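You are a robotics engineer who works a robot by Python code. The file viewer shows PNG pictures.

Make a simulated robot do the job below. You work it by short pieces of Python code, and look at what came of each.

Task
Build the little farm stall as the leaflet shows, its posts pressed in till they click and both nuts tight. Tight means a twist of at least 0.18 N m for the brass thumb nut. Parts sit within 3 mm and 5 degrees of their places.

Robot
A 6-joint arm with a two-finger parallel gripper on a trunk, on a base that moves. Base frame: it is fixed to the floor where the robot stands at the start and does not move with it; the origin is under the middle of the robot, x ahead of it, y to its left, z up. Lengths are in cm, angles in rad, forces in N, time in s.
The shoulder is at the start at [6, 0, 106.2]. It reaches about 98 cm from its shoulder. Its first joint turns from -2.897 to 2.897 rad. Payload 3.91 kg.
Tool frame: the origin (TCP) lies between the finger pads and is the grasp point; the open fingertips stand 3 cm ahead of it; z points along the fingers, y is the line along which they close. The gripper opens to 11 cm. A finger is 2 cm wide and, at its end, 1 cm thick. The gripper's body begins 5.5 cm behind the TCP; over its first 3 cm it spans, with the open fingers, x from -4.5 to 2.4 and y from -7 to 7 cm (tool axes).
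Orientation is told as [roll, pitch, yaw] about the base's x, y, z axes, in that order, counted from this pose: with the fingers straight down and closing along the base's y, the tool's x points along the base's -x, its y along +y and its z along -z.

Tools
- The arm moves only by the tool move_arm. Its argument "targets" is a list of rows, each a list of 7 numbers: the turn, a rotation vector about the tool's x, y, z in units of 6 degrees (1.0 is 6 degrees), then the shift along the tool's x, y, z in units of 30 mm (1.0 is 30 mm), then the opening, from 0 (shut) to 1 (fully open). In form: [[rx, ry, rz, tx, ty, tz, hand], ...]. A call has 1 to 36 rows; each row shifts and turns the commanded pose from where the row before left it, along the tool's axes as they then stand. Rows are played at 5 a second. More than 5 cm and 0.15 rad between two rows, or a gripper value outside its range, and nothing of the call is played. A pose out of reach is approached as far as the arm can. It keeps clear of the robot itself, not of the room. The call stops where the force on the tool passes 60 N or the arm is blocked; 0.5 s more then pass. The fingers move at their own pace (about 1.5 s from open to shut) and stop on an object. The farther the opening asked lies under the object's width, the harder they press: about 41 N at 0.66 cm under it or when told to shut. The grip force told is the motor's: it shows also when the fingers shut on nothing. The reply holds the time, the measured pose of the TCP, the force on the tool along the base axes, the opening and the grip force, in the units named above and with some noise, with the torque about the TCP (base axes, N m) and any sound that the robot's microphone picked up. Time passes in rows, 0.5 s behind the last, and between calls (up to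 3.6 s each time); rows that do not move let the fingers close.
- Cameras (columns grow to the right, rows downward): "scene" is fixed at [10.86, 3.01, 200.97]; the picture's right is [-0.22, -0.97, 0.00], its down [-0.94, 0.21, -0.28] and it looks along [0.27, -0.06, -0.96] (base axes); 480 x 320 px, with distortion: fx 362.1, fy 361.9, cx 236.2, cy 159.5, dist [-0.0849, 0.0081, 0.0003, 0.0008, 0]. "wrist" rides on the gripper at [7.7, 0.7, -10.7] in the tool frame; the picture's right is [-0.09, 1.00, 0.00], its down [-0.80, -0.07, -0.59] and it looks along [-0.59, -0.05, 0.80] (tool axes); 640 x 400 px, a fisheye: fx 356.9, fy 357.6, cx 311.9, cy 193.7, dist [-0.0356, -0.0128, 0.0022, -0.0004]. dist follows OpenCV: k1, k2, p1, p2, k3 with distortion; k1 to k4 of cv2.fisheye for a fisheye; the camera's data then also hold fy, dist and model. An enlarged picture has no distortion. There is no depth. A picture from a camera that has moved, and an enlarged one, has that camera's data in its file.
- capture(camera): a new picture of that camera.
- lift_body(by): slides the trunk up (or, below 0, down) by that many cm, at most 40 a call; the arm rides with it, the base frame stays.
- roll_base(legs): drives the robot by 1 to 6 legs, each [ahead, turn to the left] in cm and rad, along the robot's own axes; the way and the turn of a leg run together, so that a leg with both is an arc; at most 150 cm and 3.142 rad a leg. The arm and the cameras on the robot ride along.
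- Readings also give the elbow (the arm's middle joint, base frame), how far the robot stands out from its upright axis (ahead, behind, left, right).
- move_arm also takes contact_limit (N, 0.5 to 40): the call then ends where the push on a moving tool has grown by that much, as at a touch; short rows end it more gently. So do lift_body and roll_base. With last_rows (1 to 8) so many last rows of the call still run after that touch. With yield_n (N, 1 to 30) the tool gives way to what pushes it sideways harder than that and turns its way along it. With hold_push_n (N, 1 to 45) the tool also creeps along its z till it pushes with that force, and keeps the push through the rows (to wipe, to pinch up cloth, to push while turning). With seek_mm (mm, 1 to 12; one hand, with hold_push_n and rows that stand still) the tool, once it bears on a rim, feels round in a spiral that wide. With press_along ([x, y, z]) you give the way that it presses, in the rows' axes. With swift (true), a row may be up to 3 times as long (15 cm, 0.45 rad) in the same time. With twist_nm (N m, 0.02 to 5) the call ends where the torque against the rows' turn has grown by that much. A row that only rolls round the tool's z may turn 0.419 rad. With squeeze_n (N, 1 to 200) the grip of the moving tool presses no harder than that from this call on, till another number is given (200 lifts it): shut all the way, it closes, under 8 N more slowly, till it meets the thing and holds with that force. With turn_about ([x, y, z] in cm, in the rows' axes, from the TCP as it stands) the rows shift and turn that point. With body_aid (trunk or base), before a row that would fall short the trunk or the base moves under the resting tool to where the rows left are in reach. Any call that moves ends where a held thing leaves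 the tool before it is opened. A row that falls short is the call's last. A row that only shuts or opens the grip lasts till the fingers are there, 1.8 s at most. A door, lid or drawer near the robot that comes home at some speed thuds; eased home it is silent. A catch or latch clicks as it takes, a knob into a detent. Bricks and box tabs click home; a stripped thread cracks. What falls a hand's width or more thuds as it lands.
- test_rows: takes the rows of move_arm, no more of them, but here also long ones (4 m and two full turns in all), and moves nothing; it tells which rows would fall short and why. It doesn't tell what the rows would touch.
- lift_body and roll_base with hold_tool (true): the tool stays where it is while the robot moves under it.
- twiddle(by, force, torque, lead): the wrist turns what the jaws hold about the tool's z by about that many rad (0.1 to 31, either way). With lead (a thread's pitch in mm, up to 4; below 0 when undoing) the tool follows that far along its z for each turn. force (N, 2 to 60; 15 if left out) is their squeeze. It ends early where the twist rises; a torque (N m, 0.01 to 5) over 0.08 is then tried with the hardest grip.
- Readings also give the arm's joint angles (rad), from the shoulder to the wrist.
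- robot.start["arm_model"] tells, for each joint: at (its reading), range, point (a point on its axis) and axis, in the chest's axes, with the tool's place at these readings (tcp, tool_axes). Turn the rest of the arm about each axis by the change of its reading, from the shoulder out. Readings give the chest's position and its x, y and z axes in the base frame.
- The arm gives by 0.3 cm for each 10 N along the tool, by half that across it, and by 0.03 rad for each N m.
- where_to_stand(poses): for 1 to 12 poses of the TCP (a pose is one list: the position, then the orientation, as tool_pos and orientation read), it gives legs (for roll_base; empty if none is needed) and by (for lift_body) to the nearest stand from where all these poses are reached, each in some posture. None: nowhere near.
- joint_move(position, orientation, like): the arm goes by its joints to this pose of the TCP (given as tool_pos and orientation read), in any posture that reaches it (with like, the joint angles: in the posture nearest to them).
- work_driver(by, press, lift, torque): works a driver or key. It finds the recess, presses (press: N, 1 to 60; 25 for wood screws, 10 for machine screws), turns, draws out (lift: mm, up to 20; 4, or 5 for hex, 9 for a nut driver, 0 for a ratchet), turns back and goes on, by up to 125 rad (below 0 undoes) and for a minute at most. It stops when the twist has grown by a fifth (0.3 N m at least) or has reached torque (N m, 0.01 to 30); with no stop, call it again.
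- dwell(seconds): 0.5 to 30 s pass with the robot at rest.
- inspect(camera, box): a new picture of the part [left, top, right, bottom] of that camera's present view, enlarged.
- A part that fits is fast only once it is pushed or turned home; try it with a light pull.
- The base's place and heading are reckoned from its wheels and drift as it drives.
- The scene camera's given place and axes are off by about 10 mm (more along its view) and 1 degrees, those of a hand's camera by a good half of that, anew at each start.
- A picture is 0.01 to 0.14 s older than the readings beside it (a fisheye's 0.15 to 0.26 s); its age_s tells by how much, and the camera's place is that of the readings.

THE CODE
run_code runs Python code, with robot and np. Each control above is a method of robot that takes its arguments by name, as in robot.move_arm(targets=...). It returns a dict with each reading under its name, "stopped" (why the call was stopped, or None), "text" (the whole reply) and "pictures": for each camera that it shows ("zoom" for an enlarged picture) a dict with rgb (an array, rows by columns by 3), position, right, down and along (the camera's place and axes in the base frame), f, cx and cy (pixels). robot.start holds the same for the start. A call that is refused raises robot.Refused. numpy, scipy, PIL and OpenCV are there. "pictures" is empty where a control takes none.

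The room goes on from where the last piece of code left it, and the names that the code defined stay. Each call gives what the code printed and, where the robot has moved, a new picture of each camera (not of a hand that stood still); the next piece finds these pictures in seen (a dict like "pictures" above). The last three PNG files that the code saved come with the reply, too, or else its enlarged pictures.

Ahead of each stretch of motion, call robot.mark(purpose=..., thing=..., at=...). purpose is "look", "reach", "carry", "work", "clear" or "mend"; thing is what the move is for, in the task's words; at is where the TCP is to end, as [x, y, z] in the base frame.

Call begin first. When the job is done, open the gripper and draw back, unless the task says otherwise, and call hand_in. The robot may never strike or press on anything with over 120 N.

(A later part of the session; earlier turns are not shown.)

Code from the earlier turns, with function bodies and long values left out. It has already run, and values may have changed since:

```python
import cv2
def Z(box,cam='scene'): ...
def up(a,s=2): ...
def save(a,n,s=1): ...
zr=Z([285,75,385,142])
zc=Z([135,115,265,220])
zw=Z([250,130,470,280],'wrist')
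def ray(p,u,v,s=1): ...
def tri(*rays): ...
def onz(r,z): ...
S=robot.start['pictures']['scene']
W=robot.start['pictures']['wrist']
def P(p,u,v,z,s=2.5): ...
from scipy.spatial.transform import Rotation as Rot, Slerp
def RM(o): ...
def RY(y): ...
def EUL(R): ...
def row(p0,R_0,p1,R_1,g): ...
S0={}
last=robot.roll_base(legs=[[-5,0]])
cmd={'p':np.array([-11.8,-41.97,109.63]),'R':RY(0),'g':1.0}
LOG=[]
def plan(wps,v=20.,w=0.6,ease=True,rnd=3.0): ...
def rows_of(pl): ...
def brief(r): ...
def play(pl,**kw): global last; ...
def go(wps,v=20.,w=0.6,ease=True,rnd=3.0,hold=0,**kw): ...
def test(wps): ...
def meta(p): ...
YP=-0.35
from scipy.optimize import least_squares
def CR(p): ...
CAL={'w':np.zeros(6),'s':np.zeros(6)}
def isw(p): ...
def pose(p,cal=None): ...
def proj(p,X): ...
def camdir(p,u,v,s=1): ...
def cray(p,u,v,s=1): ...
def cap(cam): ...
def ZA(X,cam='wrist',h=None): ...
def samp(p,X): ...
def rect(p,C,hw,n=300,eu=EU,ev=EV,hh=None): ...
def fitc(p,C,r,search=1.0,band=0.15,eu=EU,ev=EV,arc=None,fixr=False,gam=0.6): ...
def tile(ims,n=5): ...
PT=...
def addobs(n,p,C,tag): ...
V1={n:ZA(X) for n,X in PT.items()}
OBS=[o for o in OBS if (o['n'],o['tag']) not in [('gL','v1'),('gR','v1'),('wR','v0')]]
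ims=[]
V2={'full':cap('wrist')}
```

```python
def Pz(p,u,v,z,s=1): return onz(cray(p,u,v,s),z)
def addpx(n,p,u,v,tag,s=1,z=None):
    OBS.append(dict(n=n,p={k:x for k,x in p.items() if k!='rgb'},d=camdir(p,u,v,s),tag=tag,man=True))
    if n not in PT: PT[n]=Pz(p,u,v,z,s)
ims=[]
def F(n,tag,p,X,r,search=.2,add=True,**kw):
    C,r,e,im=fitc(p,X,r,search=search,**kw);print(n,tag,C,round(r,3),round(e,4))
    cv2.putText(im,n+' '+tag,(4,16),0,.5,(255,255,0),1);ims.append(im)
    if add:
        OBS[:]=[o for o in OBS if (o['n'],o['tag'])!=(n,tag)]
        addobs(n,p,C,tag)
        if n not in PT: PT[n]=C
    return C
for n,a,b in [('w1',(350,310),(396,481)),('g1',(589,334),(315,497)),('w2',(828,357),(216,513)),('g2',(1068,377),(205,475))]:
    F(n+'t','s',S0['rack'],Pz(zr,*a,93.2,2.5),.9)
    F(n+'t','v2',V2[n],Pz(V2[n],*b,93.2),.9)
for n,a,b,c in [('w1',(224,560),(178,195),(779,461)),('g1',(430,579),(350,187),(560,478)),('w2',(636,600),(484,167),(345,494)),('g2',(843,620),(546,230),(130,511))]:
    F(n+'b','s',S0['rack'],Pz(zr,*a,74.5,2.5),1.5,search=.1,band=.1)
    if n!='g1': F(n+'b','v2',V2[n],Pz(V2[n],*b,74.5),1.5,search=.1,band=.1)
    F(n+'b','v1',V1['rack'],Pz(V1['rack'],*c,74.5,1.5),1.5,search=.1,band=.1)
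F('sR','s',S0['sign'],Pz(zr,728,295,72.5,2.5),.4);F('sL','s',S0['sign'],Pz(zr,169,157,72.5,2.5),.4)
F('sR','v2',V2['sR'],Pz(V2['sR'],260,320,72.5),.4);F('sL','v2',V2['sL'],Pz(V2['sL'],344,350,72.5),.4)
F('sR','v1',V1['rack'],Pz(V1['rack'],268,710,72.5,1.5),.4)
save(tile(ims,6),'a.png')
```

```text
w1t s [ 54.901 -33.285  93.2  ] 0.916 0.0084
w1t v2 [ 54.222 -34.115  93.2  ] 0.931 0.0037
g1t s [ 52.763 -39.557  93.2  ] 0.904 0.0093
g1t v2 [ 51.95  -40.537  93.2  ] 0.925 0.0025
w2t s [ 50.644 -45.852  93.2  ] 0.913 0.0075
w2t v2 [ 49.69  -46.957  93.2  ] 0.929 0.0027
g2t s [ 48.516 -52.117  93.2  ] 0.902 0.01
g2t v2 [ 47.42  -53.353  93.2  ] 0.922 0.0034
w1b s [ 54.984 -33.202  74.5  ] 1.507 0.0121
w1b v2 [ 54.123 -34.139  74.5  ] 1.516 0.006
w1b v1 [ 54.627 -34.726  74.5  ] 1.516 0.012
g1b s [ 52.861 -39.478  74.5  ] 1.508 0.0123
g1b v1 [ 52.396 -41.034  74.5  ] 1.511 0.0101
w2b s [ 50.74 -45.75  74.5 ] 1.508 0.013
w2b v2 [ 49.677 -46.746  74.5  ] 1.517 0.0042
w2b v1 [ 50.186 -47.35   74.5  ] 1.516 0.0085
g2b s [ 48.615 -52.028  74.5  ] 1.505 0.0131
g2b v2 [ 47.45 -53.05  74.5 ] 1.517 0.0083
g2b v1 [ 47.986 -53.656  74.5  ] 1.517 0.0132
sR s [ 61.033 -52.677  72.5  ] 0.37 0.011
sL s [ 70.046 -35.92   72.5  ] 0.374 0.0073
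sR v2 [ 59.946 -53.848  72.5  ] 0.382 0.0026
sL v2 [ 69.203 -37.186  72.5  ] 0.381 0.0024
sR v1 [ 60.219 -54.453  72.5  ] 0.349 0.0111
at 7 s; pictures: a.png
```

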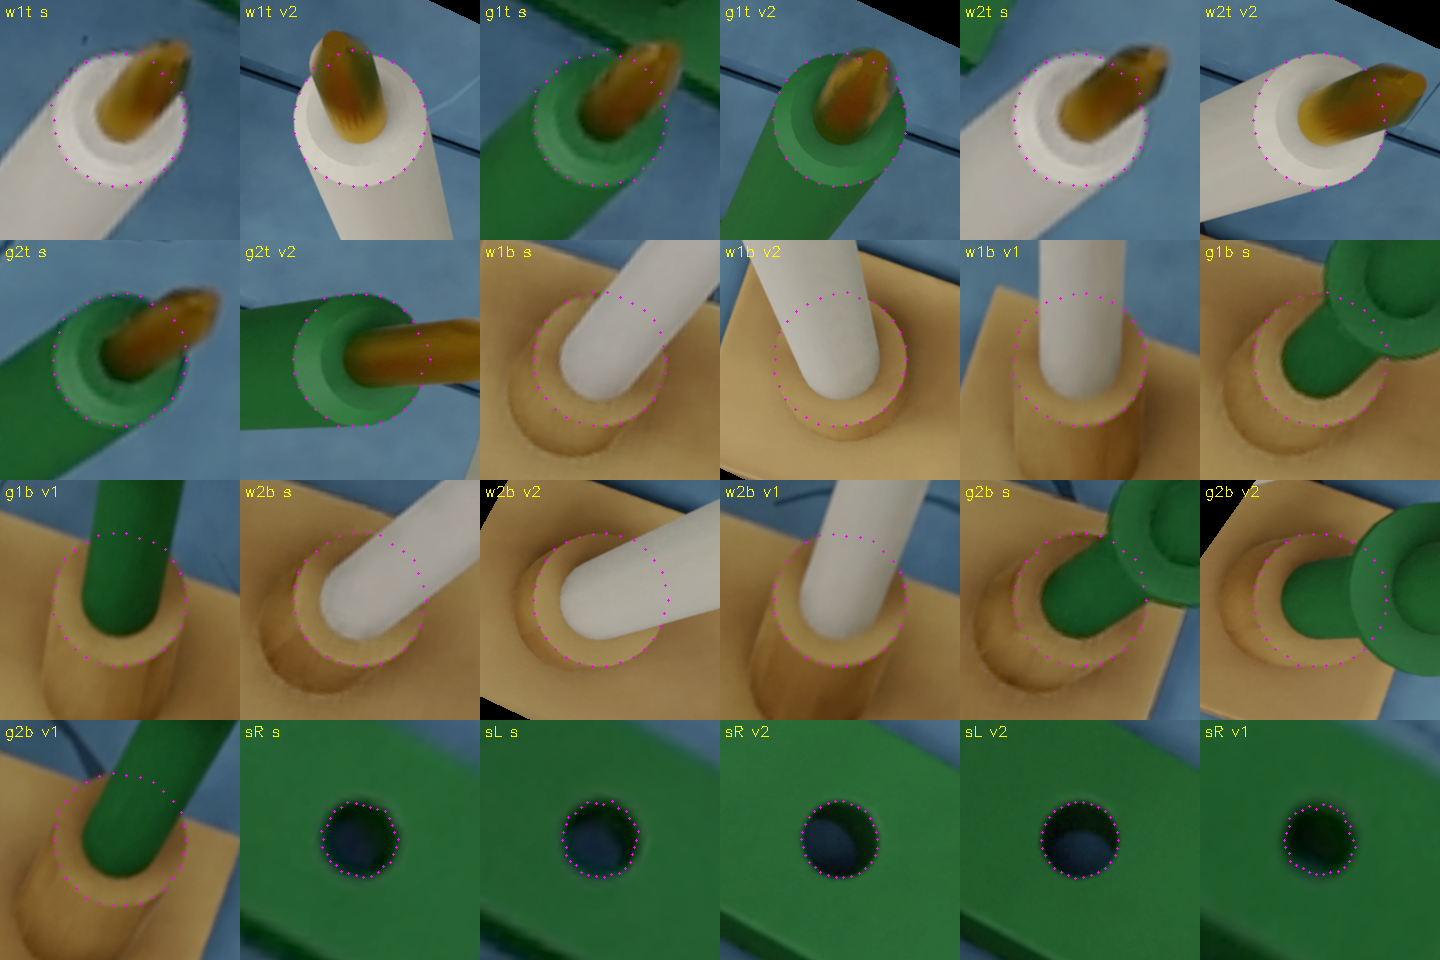

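```python
am=robot.start['arm_model'];Ch=np.array(robot.start['chest axes']).T
Rt=Ch@np.array(am['tool_axes']).T
RMNT=Rt.T@CR(W);U,_,Vt=np.linalg.svd(RMNT);RMNT=U@Vt
print(RMNT.T)
for p,l in ((W,robot.start),(V1['full'],LOG[0][2]),(V2['full'],LOG[1][2])):
    R=CR(p)@RMNT.T;print(R.T@(p['position']-np.array(l['tool_pos'])),EUL(R)*1000,l['orientation'])
PMNT=np.array([7.78,0.69,-10.72])
def toolpose(p):
    R=CR(p)@RMNT.T;return np.array(p['position'])-R@PMNT,R
for p in (W,V1['full'],V2['full']): print(toolpose(p)[0])
FOBS=[(camdir(V2['sR'],302,458),-1,4.55),(camdir(V2['sL'],110,376),1,4.55),(camdir(zw,971,256,2),1,11.0)]
GROUPS=[['wL','wR','gL','gR'],['w1b','g1b','w2b','g2b'],['w1t','g1t','w2t','g2t'],['sL','sR']]
VSIG={'v0':(.2,.003)}
EXTRA=[]
def BA(verbose=True,sp=.04,sr=.0008):
    names=sorted({o['n'] for o in OBS});tags=sorted({o['tag'] for o in OBS if isw(o['p'])})
    ni={n:i for i,n in enumerate(names)};ti={t:i for i,t in enumerate(tags)}
    x0=np.concatenate([CAL['w'],CAL['s'],[1,0,3],np.zeros(6*len(tags)),np.array([PT[n] for n in names]).ravel()])
    Rn=np.array([CR(o['p']) for o in OBS]);On=np.array([o['p']['position'] for o in OBS]);Dn=np.array([o['d'] for o in OBS])
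    iw=np.array([isw(o['p']) for o in OBS]);it=np.array([ti.get(o['tag'],0) for o in OBS]);ip=np.array([ni[o['n']] for o in OBS])
    sg=np.array([.04 if o.get('man') else .015 for o in OBS])
    vs=np.array([[VSIG.get(t,(sp,sr))[1]]*3+[VSIG.get(t,(sp,sr))[0]]*3 for t in tags])
    def un(x): return x[:6],x[6:12],x[12:15],x[15:15+6*len(tags)].reshape(-1,6),x[15+6*len(tags):].reshape(-1,3)
    def eo(x):
        w,s,fg,V,X=un(x)
        c=np.where(iw[:,None],w+V[it],s)
        o=On+np.einsum('nij,nj->ni',Rn,c[:,3:]);d=np.einsum('nij,nj->ni',Rn,Rot.from_rotvec(c[:,:3]).apply(Dn))
        e=X[ip]-o;return e-d*(e*d).sum(1)[:,None]
    def f(x):
        w,s,fg,V,X=un(x)
        r=[(eo(x)/sg[:,None]).ravel(),w/([.01]*3+[.5]*3),s/([.017]*3+[1,1,1.5]),(V/vs).ravel(),(fg-[1,0,3])/[.15,.08,.15]]
        Rw=RMNT@Rot.from_rotvec(w[:3]).as_matrix();ow=PMNT+RMNT@w[3:]
        for d,sgn,wd in FOBS: r.append(np.cross(np.array([fg[0],sgn*(wd/2+fg[1]),fg[2]])-ow,Rw@d)/.03)
        for g in GROUPS:
            z=X[[ni[n] for n in g if n in ni],2]
            if len(z): r.append((z-z.mean())/.015)
        for ex in EXTRA: r.append(np.atleast_1d(ex({n:X[i] for n,i in ni.items()},ow,Rw)))
        return np.concatenate(r)
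    s=least_squares(f,x0,loss='soft_l1',f_scale=2,x_scale='jac')
    w,sc,fg,V,X=un(s.x);CAL['w']=w;CAL['s']=sc
    sd=np.sqrt(np.diag(np.linalg.pinv(s.jac.T@s.jac)));sw,ss,_,_,sX=un(sd)
    for n,i in ni.items(): PT[n]=X[i]
    print('cost',s.cost,'n',len(s.fun));print('w',w[:3]*1000,w[3:],'+-',sw[:3]*1000,sw[3:]);print('s',sc[:3]*1000,sc[3:],'+-',ss[:3]*1000,ss[3:]);print('fing',fg)
    if verbose:
        for t in tags: print(t,V[ti[t]][:3]*1000,V[ti[t]][3:])
        for n in names: print(n,PT[n],sX[ni[n]])
    e=np.linalg.norm(eo(s.x),axis=1);print('worst',[(OBS[i]['n'],OBS[i]['tag'],round(float(e[i]),3)) for i in np.argsort(-e)[:5]])
BA()
for a,b in [('wL','wR'),('gL','gR'),('wL','gL'),('wR','gR'),('sL','sR'),('w1b','g2b')]: print(a,b,np.linalg.norm(PT[a]-PT[b]))
```

```text
[[-0.088  0.996 -0.   ]
 [-0.802 -0.071 -0.593]
 [-0.591 -0.052  0.805]]
[  7.892   0.77  -10.808] [-0.   0.2 -0. ] [0.0, 0.0, 0.0]
[  7.748   0.514 -10.671] [  -3.864    0.158 -348.853] [-0.002, 0.001, -0.349]
[  7.757   0.812 -10.8  ] [  -1.684    0.171 -350.152] [-0.002, -0.001, -0.349]
[ -6.882 -41.97  109.678]
[ 19.96  -37.086 108.022]
[ 52.913 -40.193 103.03 ]
cost 5.152911204355137 n 158
w [  2.439   8.921 -11.047] [ 0.391 -0.485 -0.098] +- [1.883 1.924 1.904] [0.038 0.147 0.21 ]
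s [-7.496 -0.3   -0.792] [ 0.77  0.   -0.02] +- [2.085 2.054 1.957] [0.228 0.291 0.282]
fing [0.985 0.031 2.983]
v0 [-1.266  0.045 -1.683] [-0.097  0.101  0.03 ]
v1 [0.359 0.182 0.394] [ 0.015 -0.015 -0.003]
v2 [-0.264 -0.144 -0.4  ] [-0.012  0.009  0.001]
g1b [ 51.55  -39.726  74.866] [0.168 0.092 0.222]
g1t [ 51.528 -39.774  93.641] [0.159 0.075 0.212]
g2b [ 47.348 -52.204  74.872] [0.168 0.1   0.222]
g2t [ 47.324 -52.242  93.641] [0.159 0.085 0.212]
gL [ 44.165 -19.217  77.673] [0.167 0.089 0.219]
gR [ 32.573 -48.975  77.67 ] [0.161 0.097 0.22 ]
sL [ 68.756 -36.264  72.48 ] [0.187 0.109 0.23 ]
sR [ 59.798 -52.976  72.482] [0.18  0.112 0.23 ]
w1b [ 53.655 -33.484  74.869] [0.169 0.092 0.222]
w1t [ 53.639 -33.535  93.643] [0.16  0.076 0.211]
w2b [ 49.45  -45.968  74.867] [0.167 0.094 0.222]
w2t [ 49.43  -46.021  93.642] [0.158 0.078 0.212]
wL [ 28.347 -13.078  77.672] [0.165 0.093 0.22 ]
wR [ 16.772 -42.838  77.673] [0.158 0.094 0.22 ]
worst [('sL', 's', 0.008), ('g2b', 'v1', 0.008), ('sL', 'v2', 0.008), ('g2b', 's', 0.007), ('g1b', 'v1', 0.007)]
wL wR 31.931859031799075
gL gR 31.936817527074652
wL gL 16.96812919606719
wR gR 16.951164197801283
sL sR 18.96167167383731
w1b g2b 19.754033741512497
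at 7 s; pictures: none, as the robot has not moved
```

```python
dist=lambda X,a,b:np.linalg.norm(X[a]-X[b])
EXTRA.append(lambda X,ow,Rw:np.array([dist(X,'wL','wR')-32,dist(X,'gL','gR')-32,dist(X,'wL','gL')-17,dist(X,'wR','gR')-17])/.02)
BA()
print('pin tip',tri(cray(V2['g2'],126,535),(PT['g2t'],np.array([0,0,1.]))))
ZG=91.3
def xyz(P,z): return np.array([P[0],P[1],z],float)
tgt=xyz(PT['g1t'],ZG)
robot.mark(purpose='reach',thing='green post',at=tgt.tolist())
r=go([(xyz(tgt,99),None,.38),(tgt,None,.33)],v=12)
V3={'full':cap('wrist'),'top':Z([230,110,380,260],'wrist'),'bot':Z([250,20,360,130],'wrist')}
print(toolpose(V3['full'])[0],EUL(toolpose(V3['full'])[1])*1000)
save(tile([V3['top']['rgb'],V3['bot']['rgb']],2),'a.png')
```

```text
cost 5.850206032221481 n 162
w [  2.065   8.574 -11.328] [ 0.398 -0.492 -0.1  ] +- [1.697 1.859 1.861] [0.037 0.147 0.21 ]
s [-7.097  0.076 -0.937] [ 0.675  0.053 -0.165] +- [1.862 1.954 1.914] [0.21 0.27 0.24]
fing [0.985 0.031 2.984]
v0 [-0.982 -0.217 -1.689] [-0.107  0.039 -0.005]
v1 [0.551 0.124 0.396] [ 0.009 -0.029 -0.017]
v2 [-0.471 -0.064 -0.408] [-0.004  0.026  0.016]
g1b [ 51.598 -39.751  74.787] [0.161 0.089 0.208]
g1t [ 51.566 -39.786  93.607] [0.155 0.074 0.209]
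g2b [ 47.389 -52.255  74.794] [0.162 0.09  0.208]
g2t [ 47.357 -52.279  93.608] [0.156 0.078 0.209]
gL [ 44.199 -19.202  77.586] [0.163 0.084 0.205]
gR [ 32.592 -49.023  77.582] [0.158 0.086 0.205]
sL [ 68.838 -36.282  72.399] [0.169 0.107 0.215]
sR [ 59.865 -53.03   72.4  ] [0.167 0.101 0.214]
w1b [ 53.705 -33.496  74.79 ] [0.162 0.09  0.208]
w1t [ 53.68  -33.536  93.609] [0.156 0.075 0.209]
w2b [ 49.494 -46.005  74.788] [0.161 0.088 0.208]
w2t [ 49.466 -46.045  93.608] [0.155 0.075 0.209]
wL [ 28.35  -13.05   77.585] [0.165 0.083 0.205]
wR [ 16.753 -42.87   77.586] [0.157 0.089 0.205]
worst [('g2b', 'v1', 0.009), ('sL', 's', 0.008), ('sL', 'v2', 0.008), ('wR', 'v1', 0.008), ('g1b', 'v1', 0.008)]
pin tip (array([ 47.347, -52.28 ,  95.887]), [0.01, 0.01])
cmd [ 51.566 -39.786  91.3  ] [ 0.    0.   -0.35]
t 9.1 pos [51.66, -39.76, 91.45] ori [-0.002, 0.001, -0.349] F [0.6, 0.1, 0.6] M [0.02, 0.05, 0.03] w 3.64 ff 0.1 
   q [0.665, 0.831, 0.0, 1.363, -0.003, 0.949, -0.314] trunk [-48.7, 12.3] stop None ["joints allow a turn about the tool's z of: [3.316, -2.618]"]
[ 51.615 -39.797  91.322] [  -2.433    1.201 -348.712]
at 9 s; pictures: scene, wrist, a.png
```

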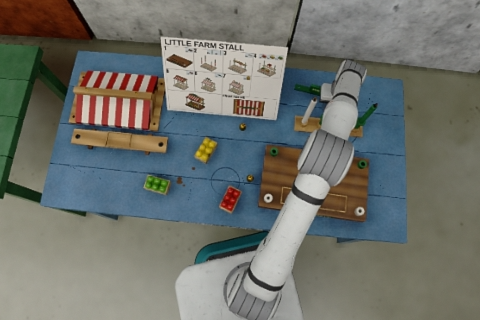

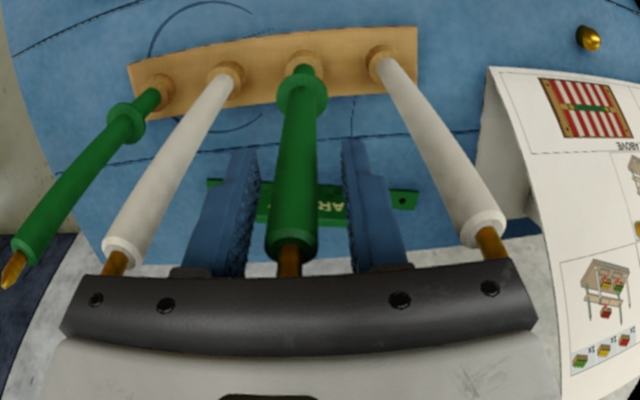

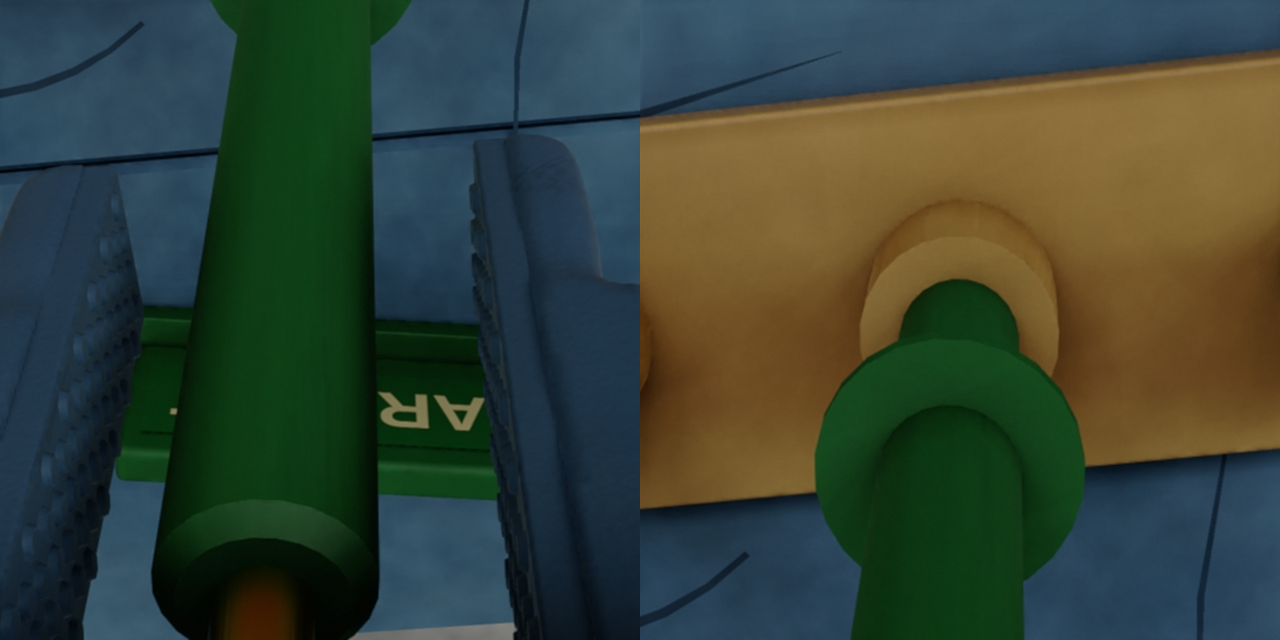

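```python
RAD={'w1b':1.5,'w2b':1.5,'g1b':1.5,'g2b':1.5,'w1t':.9,'w2t':.9,'g1t':.9,'g2t':.9,'sL':.38,'sR':.38,'wL':1.4,'wR':1.4,'gL':1.4,'gR':1.4}
VIEWS={}
def see(tag,names,search=.2,cam='wrist'):
    for n in names:
        p=ZA(PT[n],cam,h=(48 if n[-1]!='t' else 55) if cam=='wrist' else 36);VIEWS[(tag,n)]=p
        F(n,tag,p,PT[n],RAD[n],search=search,band=.1)
ims=[];see('v3',['w1b','g1b','w2b','g2b','g1t','w1t','w2t','g2t','sL'],.1);save(tile(ims),'a.png')
V3['n1']=ZA([57.3,-10.6,73.2],h=25)
BA(False)
def grip(g,n=1,**kw): return play([(cmd['p'],cmd['R'],g)]*n,**kw)
print(PT['g1t'],PT['gL'])
r=grip(0,2)
V3g={'top':Z([230,110,380,260],'wrist'),'bot':Z([250,20,360,130],'wrist')}
save(tile([V3g['top']['rgb'],V3g['bot']['rgb']],2),'b.png')
if 1.3<r['grip_width']<2 and r['finger_force']>30:
    tgt=xyz(PT['gL'],97.4)
    robot.mark(purpose='carry',thing='green post',at=tgt.tolist())
    p=cmd['p'].copy()
    r=go([(p+[0,0,3.5],None,None,7),(p+[0,0,6],None,None,12),([46.5,-35,99.5],None,None),(xyz(tgt,99.5),None,None),(tgt,None,None,8)],v=18,rnd=2,hold=1)
    V4={'full':cap('wrist'),'bot':Z([250,20,360,130],'wrist'),'s':ZA(xyz(PT['gL'],82),'scene',36)}
    save(np.hstack([V4['bot']['rgb'],up(V4['s']['rgb'],2)]),'c.png')
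```

```text
w1b v3 [ 53.695 -33.639  74.79 ] 1.501 0.0067
g1b v3 [ 51.582 -39.9    74.787] 1.496 0.0055
w2b v3 [ 49.48  -46.151  74.788] 1.493 0.0042
g2b v3 [ 47.382 -52.394  74.794] 1.492 0.0054
g1t v3 [ 51.543 -39.916  93.607] 0.895 0.0036
w1t v3 [ 53.649 -33.669  93.609] 0.899 0.0039
w2t v3 [ 49.438 -46.147  93.608] 0.896 0.0043
g2t v3 [ 47.347 -52.361  93.608] 0.9 0.0063
sL v3 [ 68.825 -36.42   72.399] 0.38 0.0022
cost 8.436675860119639 n 195
w [  1.572   6.598 -10.716] [ 0.428 -0.495 -0.106] +- [1.547 1.517 1.763] [0.033 0.147 0.21 ]
s [-6.668  2.115  0.199] [ 0.491  0.055 -0.067] +- [1.653 1.495 1.847] [0.169 0.256 0.232]
fing [0.98  0.033 2.984]
worst [('g2b', 'v1', 0.01), ('sL', 'v2', 0.009), ('g1b', 'v1', 0.008), ('g2b', 's', 0.007), ('sR', 'v2', 0.007)]
[ 51.562 -39.856  93.604] [ 44.223 -19.287  77.579]
cmd [ 51.566 -39.786  91.3  ] [ 0.    0.   -0.35]
t 10.1 pos [51.68, -39.77, 91.43] ori [-0.002, 0.001, -0.349] F [-0.6, -0.1, 0.2] M [-0.02, -0.01, 0.03] w 1.67 ff 41.1 
   q [0.665, 0.831, 0.0, 1.363, -0.003, 0.949, -0.314] trunk [-48.7, 12.3] stop None ['mean force: [0.06, 0.08, -0.16]', "joints allow a turn about the tool's z of: [3.316, -2.618]"]
cmd [ 44.223 -19.287  97.4  ] [ 0.    0.   -0.35]
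t 12.5 pos [44.68, -23.28, 99.55] ori [-0.008, -0.001, -0.35] F [0.3, 0.7, -0.3] M [-0.03, 0.03, 0.0] w 0.0 ff 30.4 
   q [0.487, 0.401, 0.0, 1.887, -0.009, 0.853, -0.133] trunk [-48.7, 12.3] stop stopped in row 11: the held thing left the tool; the commanded pose is now the measured one ["joints allow a turn about the tool's z of: [3.142, -2.793]", 'stopped in row 11: the held thing left the tool; the commanded pose is now the measured one']
at 14 s; pictures: scene, wrist, a.png, b.png, c.png
```

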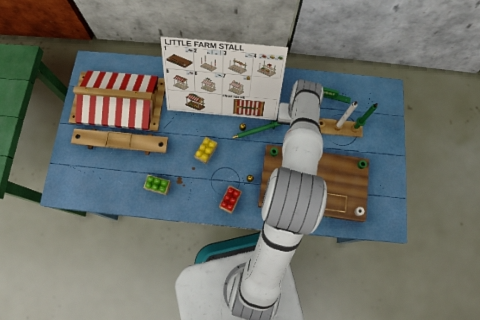

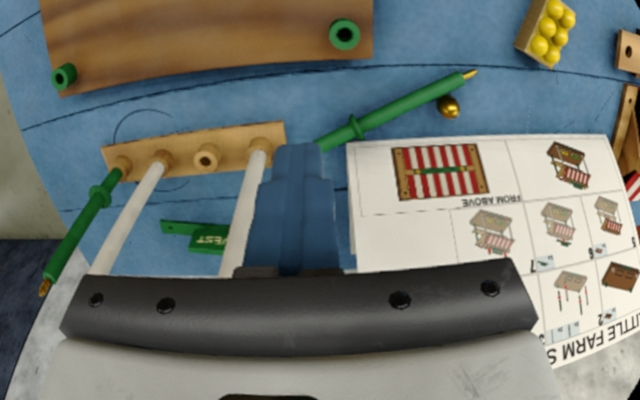

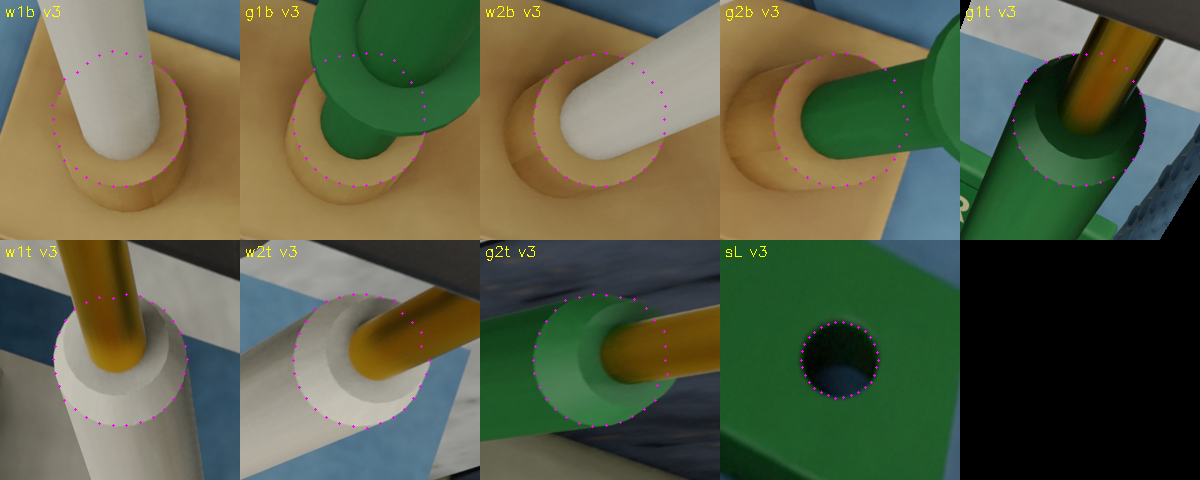

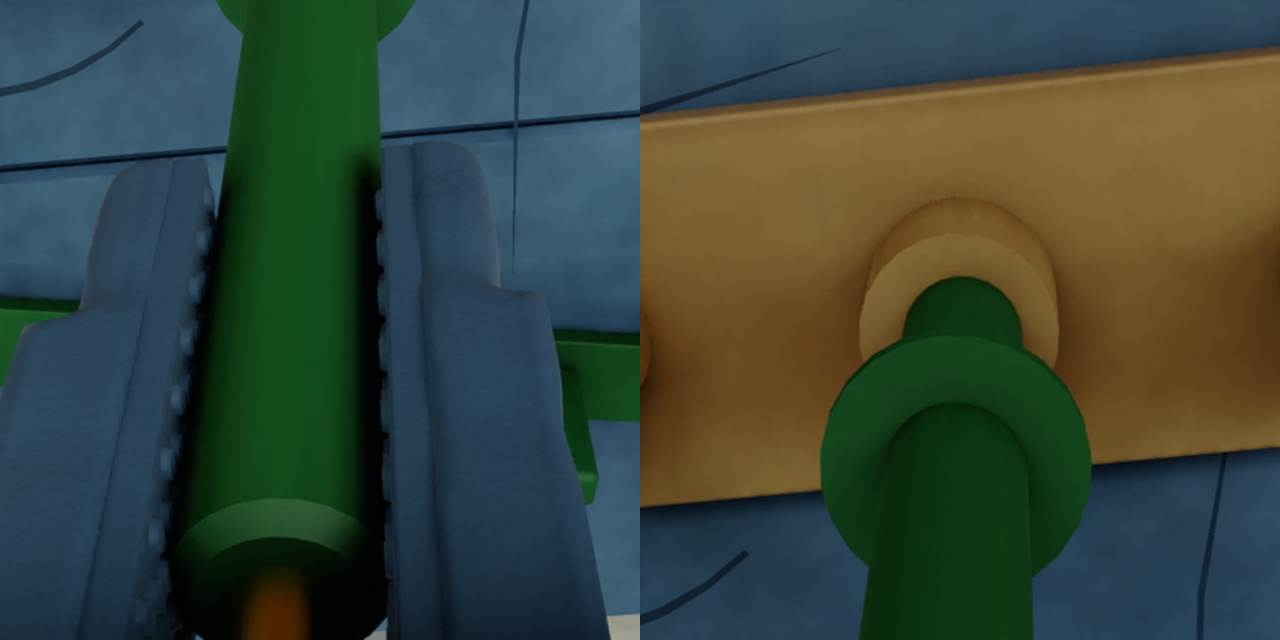

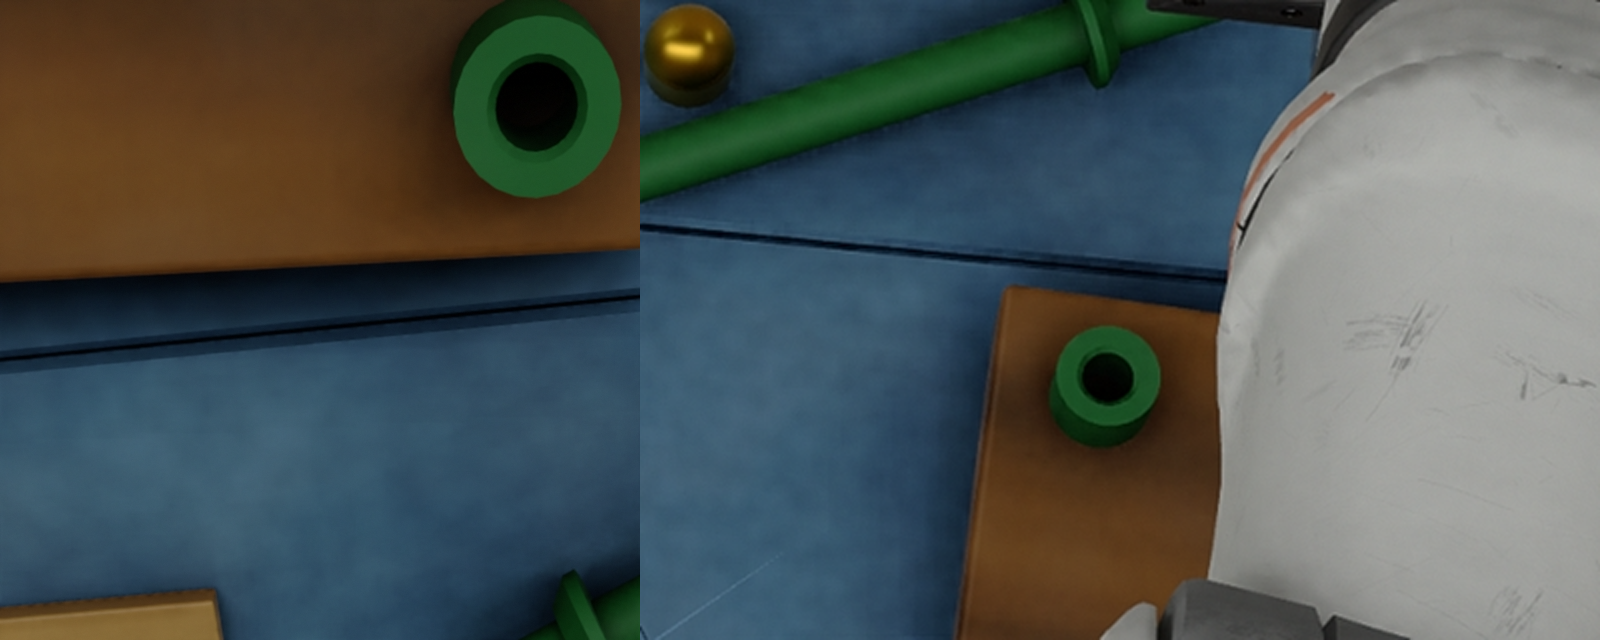

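```python
print(last['text'])
V4['p1']=Z([300,90,400,170],'wrist');V4['p2']=Z([400,50,500,130],'wrist');V4['p']=Z([300,40,500,200],'wrist')
V4['s1']=Z([222,105,294,153])
save(tile([V4['p1']['rgb'],V4['p2']['rgb']],2),'a.png');save(V4['s1']['rgb'],'b.png',2.5)
ims=[];see('v4',['gL','gR','w1b','g1b','w2b','g2b','g2t','sR'],.3);save(tile(ims),'c.png')
print(toolpose(V4['full'])[0],EUL(toolpose(V4['full'])[1]))
for n in ['gL','gR','w1b','g1b','w2b','g2b','g2t','sR']: print(n,PT[n])
```

```text
t: 12.5
tool_pos: [44.68, -23.28, 99.55]
orientation: [-0.008, -0.001, -0.35]
contact_force: [0.3, 0.7, -0.3]
ft_torque: [-0.03, 0.03, 0.0]
grip_width: 0.0
finger_force: 30.4
joint angles: [0.487, 0.401, 0.0, 1.887, -0.009, 0.853, -0.133]
elbow: [17.99, -8.93, 141.19]
joints allow a turn about the tool's z of: [3.142, -2.793]
trunk travel left (down, up): [-48.7, 12.3]
robot x, y, heading: [-4.92, -0.09, -0.002]
stands out: [55.5, 26.0, 26.3, 29.3]
chest position: [-4.89, -0.04, 106.14]
chest axes: [[1.0, 0.0001, 0.0], [-0.0001, 1.0, -0.0004], [0.0, 0.0004, 1.0]]
stopped in row 11: the held thing left the tool; the commanded pose is now the measured one
gL v4 [ 44.202 -19.371  77.579] 1.397 0.0021
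gR v4 [ 32.537 -49.151  77.577] 1.392 0.004
w1b v4 [ 53.671 -33.684  74.801] 1.494 0.0051
g1b v4 [ 51.559 -39.939  74.8  ] 1.497 0.0039
w2b v4 [ 49.439 -46.184  74.803] 1.495 0.0054
g2b v4 [ 47.312 -52.43   74.808] 1.495 0.0085
g2t v4 [ 47.286 -52.41   93.604] 0.899 0.01
sR v4 [ 59.785 -53.218  72.421] 0.372 0.0058
[ 44.746 -23.3    99.5  ] [-0.006 -0.001 -0.35 ]
gL [ 44.223 -19.287  77.579]
gR [ 32.58  -49.095  77.577]
w1b [ 53.705 -33.599  74.801]
g1b [ 51.588 -39.852  74.8  ]
w2b [ 49.479 -46.101  74.803]
g2b [ 47.367 -52.35   74.808]
g2t [ 47.34  -52.354  93.604]
sR [ 59.84  -53.148  72.421]
at 14 s; pictures: a.png, b.png, c.png
```

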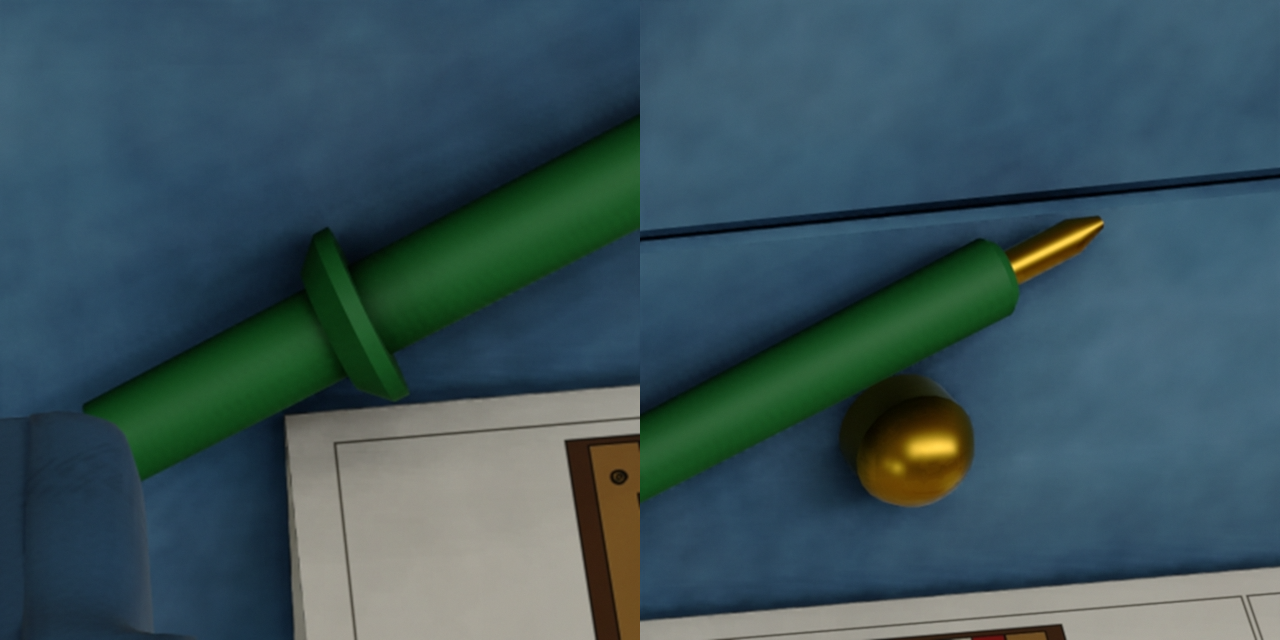

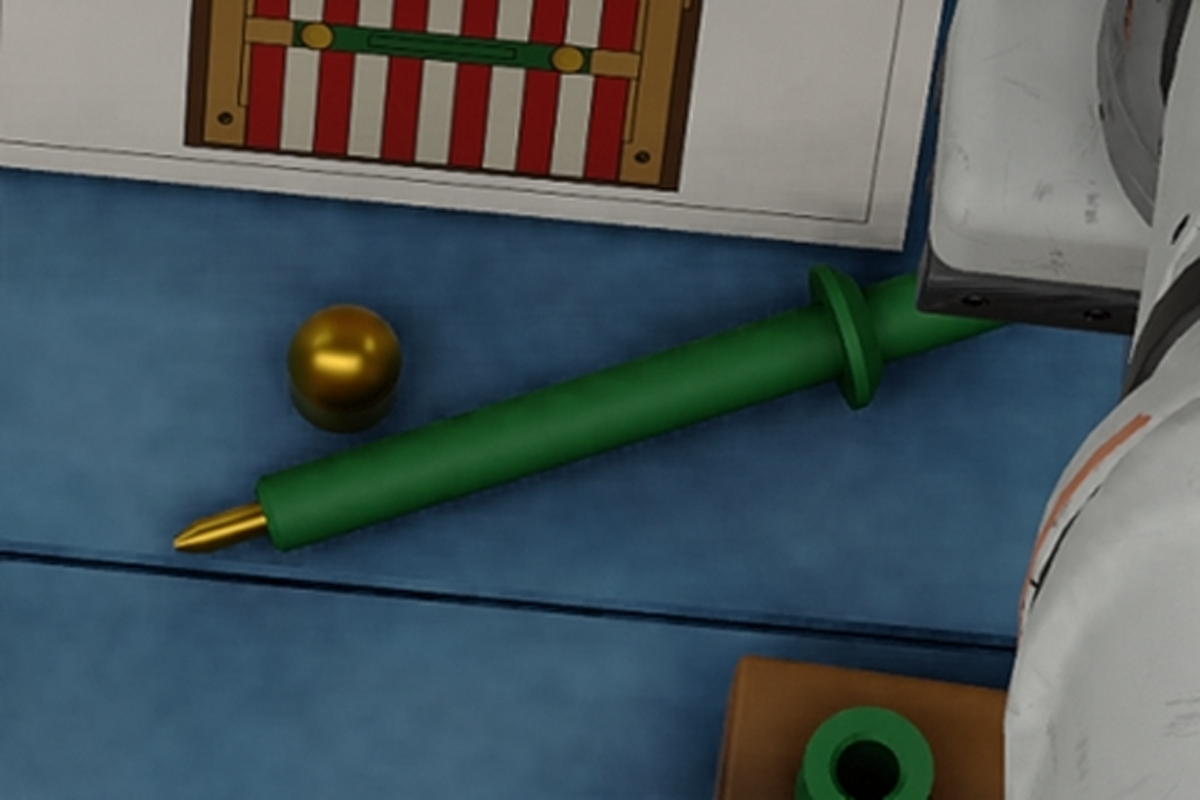

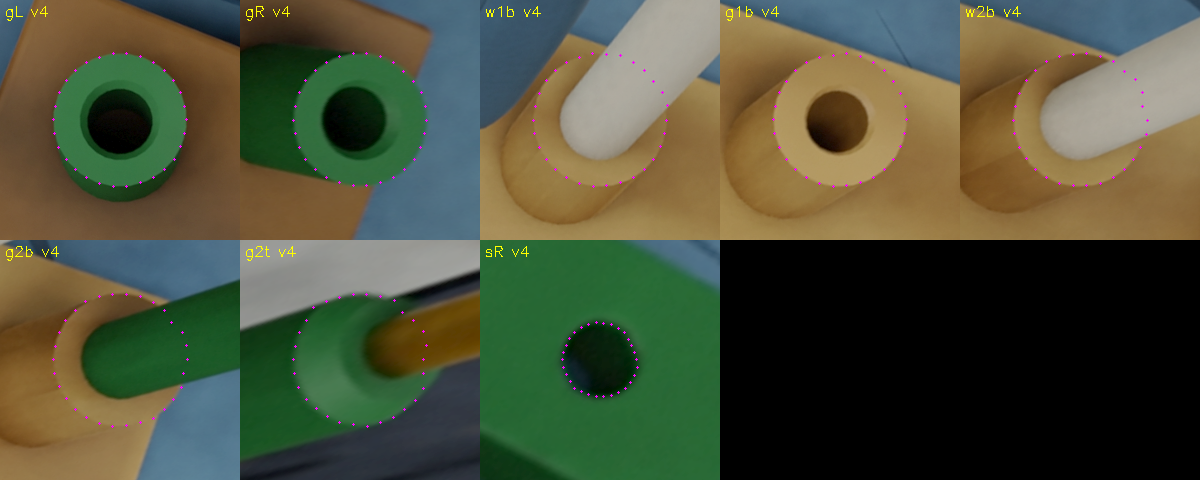

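```python
BA(False)
s1=V4['s1']
tip,e=tri(cray(V4['p2'],462,220),cray(s1,175,544,2.5));print('tip',tip,e)
col,e=tri(cray(V4['p1'],369,311),cray(s1,835,337,2.5));print('collar top',col,e)
sh,e=tri(cray(V4['p2'],370,269),cray(s1,264,516,2.5));print('shoulder',sh,e)
print('nut',tri(cray(V4['p2'],275,451),cray(s1,345,361,2.5)))
print('nut before',tri(cray(zc,925,90,2.5),cray(V2['n1'],325,248)))
lc,e=tri(cray(V4['p1'],286,416),cray(s1,903,250,2.5));print('leaflet br',lc,e)
print('leaflet bl',tri(cray(V4['full'],610,135),cray(S,503,330,3)))
print('leaflet tr',tri(cray(V2['full'],528,285),cray(S,863,143,3)))
ax=(tip-col)/np.linalg.norm(tip-col);print(ax,np.linalg.norm(tip-col),np.degrees(np.arctan2(ax[1],ax[0])))
print('stain',tri(cray(zc,553,407,2.5),cray(V1['yel'],341,205)))
save(Z([262,70,352,160])['rgb'],'a.png',2.5)
save(Z([0,40,640,400],'wrist')['rgb'],'b.png',1.5)
```

```text
cost 10.309366588693273 n 225
w [  1.462   6.476 -10.969] [ 0.43  -0.496 -0.112] +- [1.47  1.241 1.513] [0.03  0.147 0.21 ]
s [-6.556  2.372  0.209] [ 0.488  0.071 -0.051] +- [1.568 1.229 1.598] [0.146 0.24  0.224]
fing [0.981 0.033 2.982]
worst [('g1b', 'v1', 0.011), ('g2b', 'v1', 0.011), ('sR', 'v1', 0.009), ('g1b', 'v4', 0.008), ('sL', 'v2', 0.007)]
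tip [54.184 -6.301 72.626] [0.005, 0.005]
collar top [ 55.173 -21.801  74.107] [0.013, 0.013]
shoulder [54.241 -8.374 73.049] [0.003, 0.003]
nut (array([ 57.441, -11.007,  73.177]), [0.036, 0.036])
nut before (array([ 57.372, -10.913,  73.441]), [0.015, 0.015])
leaflet br [ 57.469 -24.164  72.408] [0.007, 0.007]
leaflet bl (array([70.341, 15.552, 73.571]), [0.082, 0.082])
leaflet tr (array([ 71.698, -28.675,  98.363]), [0.168, 0.168])
[-0.063  0.993 -0.095] 15.602173549241725 93.64970414476643
stain (array([45.977, 10.354, 71.787]), [0.0, 0.0])
at 14 s; pictures: a.png, b.png
```

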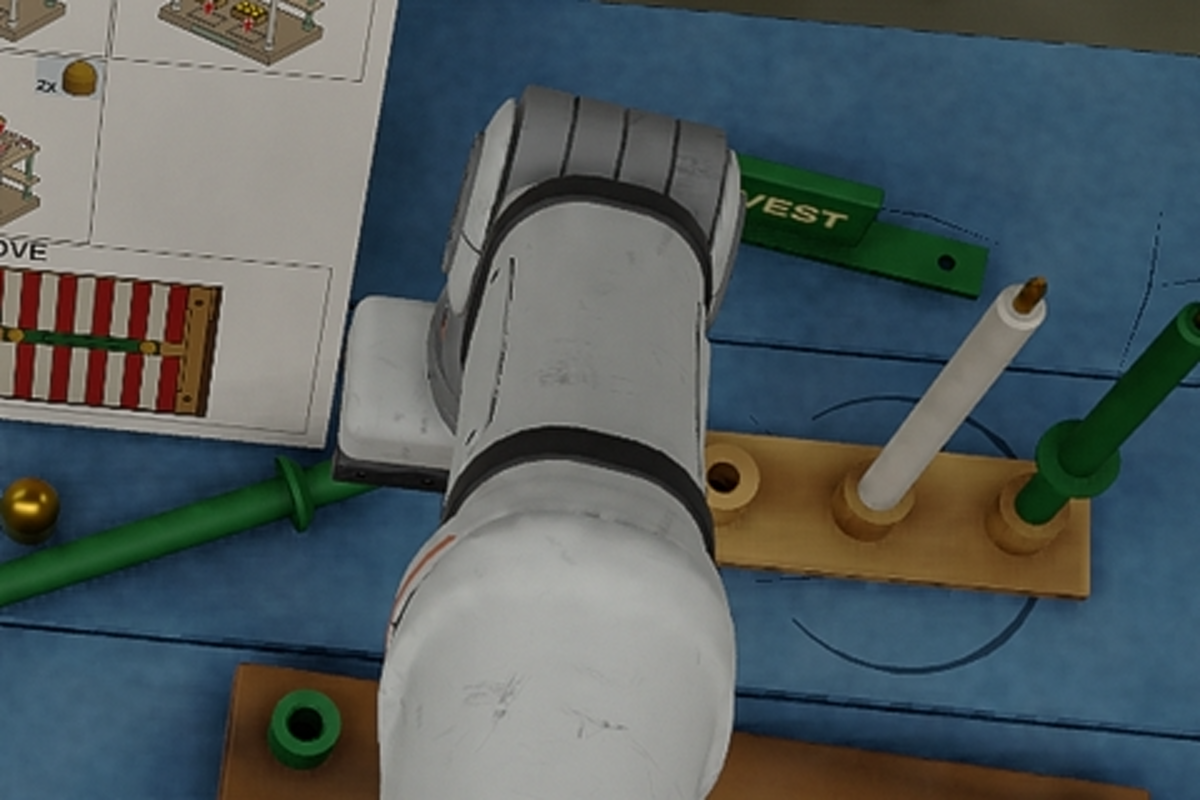

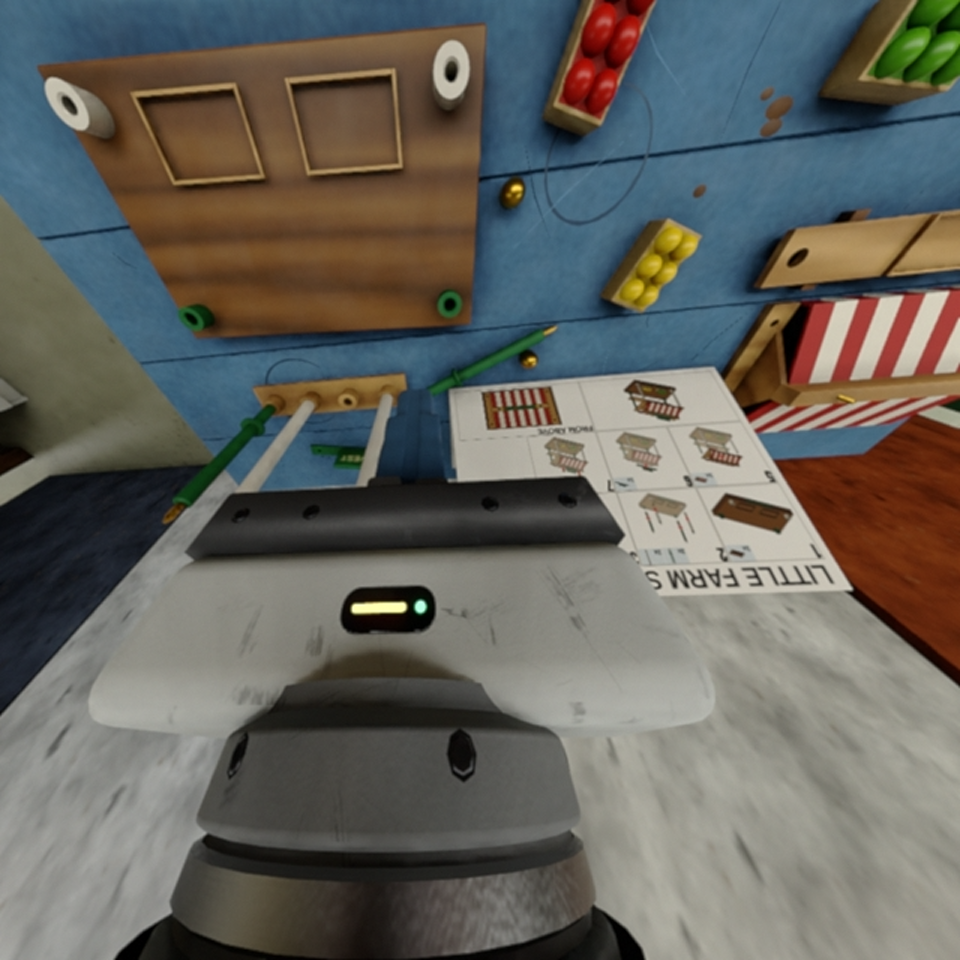

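```python
def sync(p=None):
    p=cap('wrist') if p is None else p
    cmd['p'],cmd['R']=toolpose(p)
sync(V4['full']);cmd['p']=(cmd['p']+np.array(last['tool_pos']))/2
UP=np.array([0,0,1.]);nrm=lambda v:np.array(v,float)/np.linalg.norm(v)
h=nrm([-0.063,0.998,0]);a=np.radians(35)
zt=-np.sin(a)*h-np.cos(a)*UP;xt=np.cos(a)*h-np.sin(a)*UP
RK=np.array([xt,np.cross(zt,xt),zt]).T
G=np.array([54.80,-16,73.25]);TK=G-2.32*zt
axw=nrm(h-0.053*UP)
Rup=Rot.from_rotvec(nrm(np.cross(axw,UP))*np.arccos(axw@UP)).as_matrix()
RI=Rot.from_euler('z',-0.55).as_matrix()@Rup@RK
TI=xyz(PT['gL'],77.6+11.3)-2.32*RI[:,2]
print(EUL(RK),TK,EUL(RI),TI,RI[:,2])
ok=test([(TK+[0,0,6],RK),(TK,RK),(TK+[-3,0,9],RK),(TI+[0,3,9],RI),(TI,RI)])
if ok:
    robot.mark(purpose='mend',thing='green post',at=TK.tolist())
    r=go([(TK+[-1.5,0,10],RK,.33),(TK+[0,0,5],RK,.33,10)],v=18,w=.65,hold=1)
    V5={'full':cap('wrist')};print(toolpose(V5['full'])[0],EUL(toolpose(V5['full'])[1]))
    V5['s']=Z([190,85,310,165]);save(V5['s']['rgb'],'a.png',2.5)
```

```text
[ 0.    -0.611 -1.508] [ 54.716 -14.672  75.15 ] [ 0.     1.013 -2.058] [ 43.294 -21.055  90.128] [ 0.397  0.75  -0.529]
every row is in reach
cmd [ 54.716 -14.672  80.15 ] [-0.    -0.611 -1.508]
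t 17.0 pos [54.61, -14.69, 80.17] ori [-0.001, -0.617, -1.501] F [-0.8, 0.0, -0.2] M [-0.03, 0.03, 0.02] w 3.62 ff 0.0 
   q [0.054, 0.887, 0.0, 1.803, -1.098, 0.7, 2.403] trunk [-48.7, 12.3] stop None ["joints allow a turn about the tool's z of: [0.524, -5.411]"]
[ 54.577 -14.737  80.14 ] [-0.001 -0.617 -1.503]
at 17 s; pictures: scene, wrist, a.png
```

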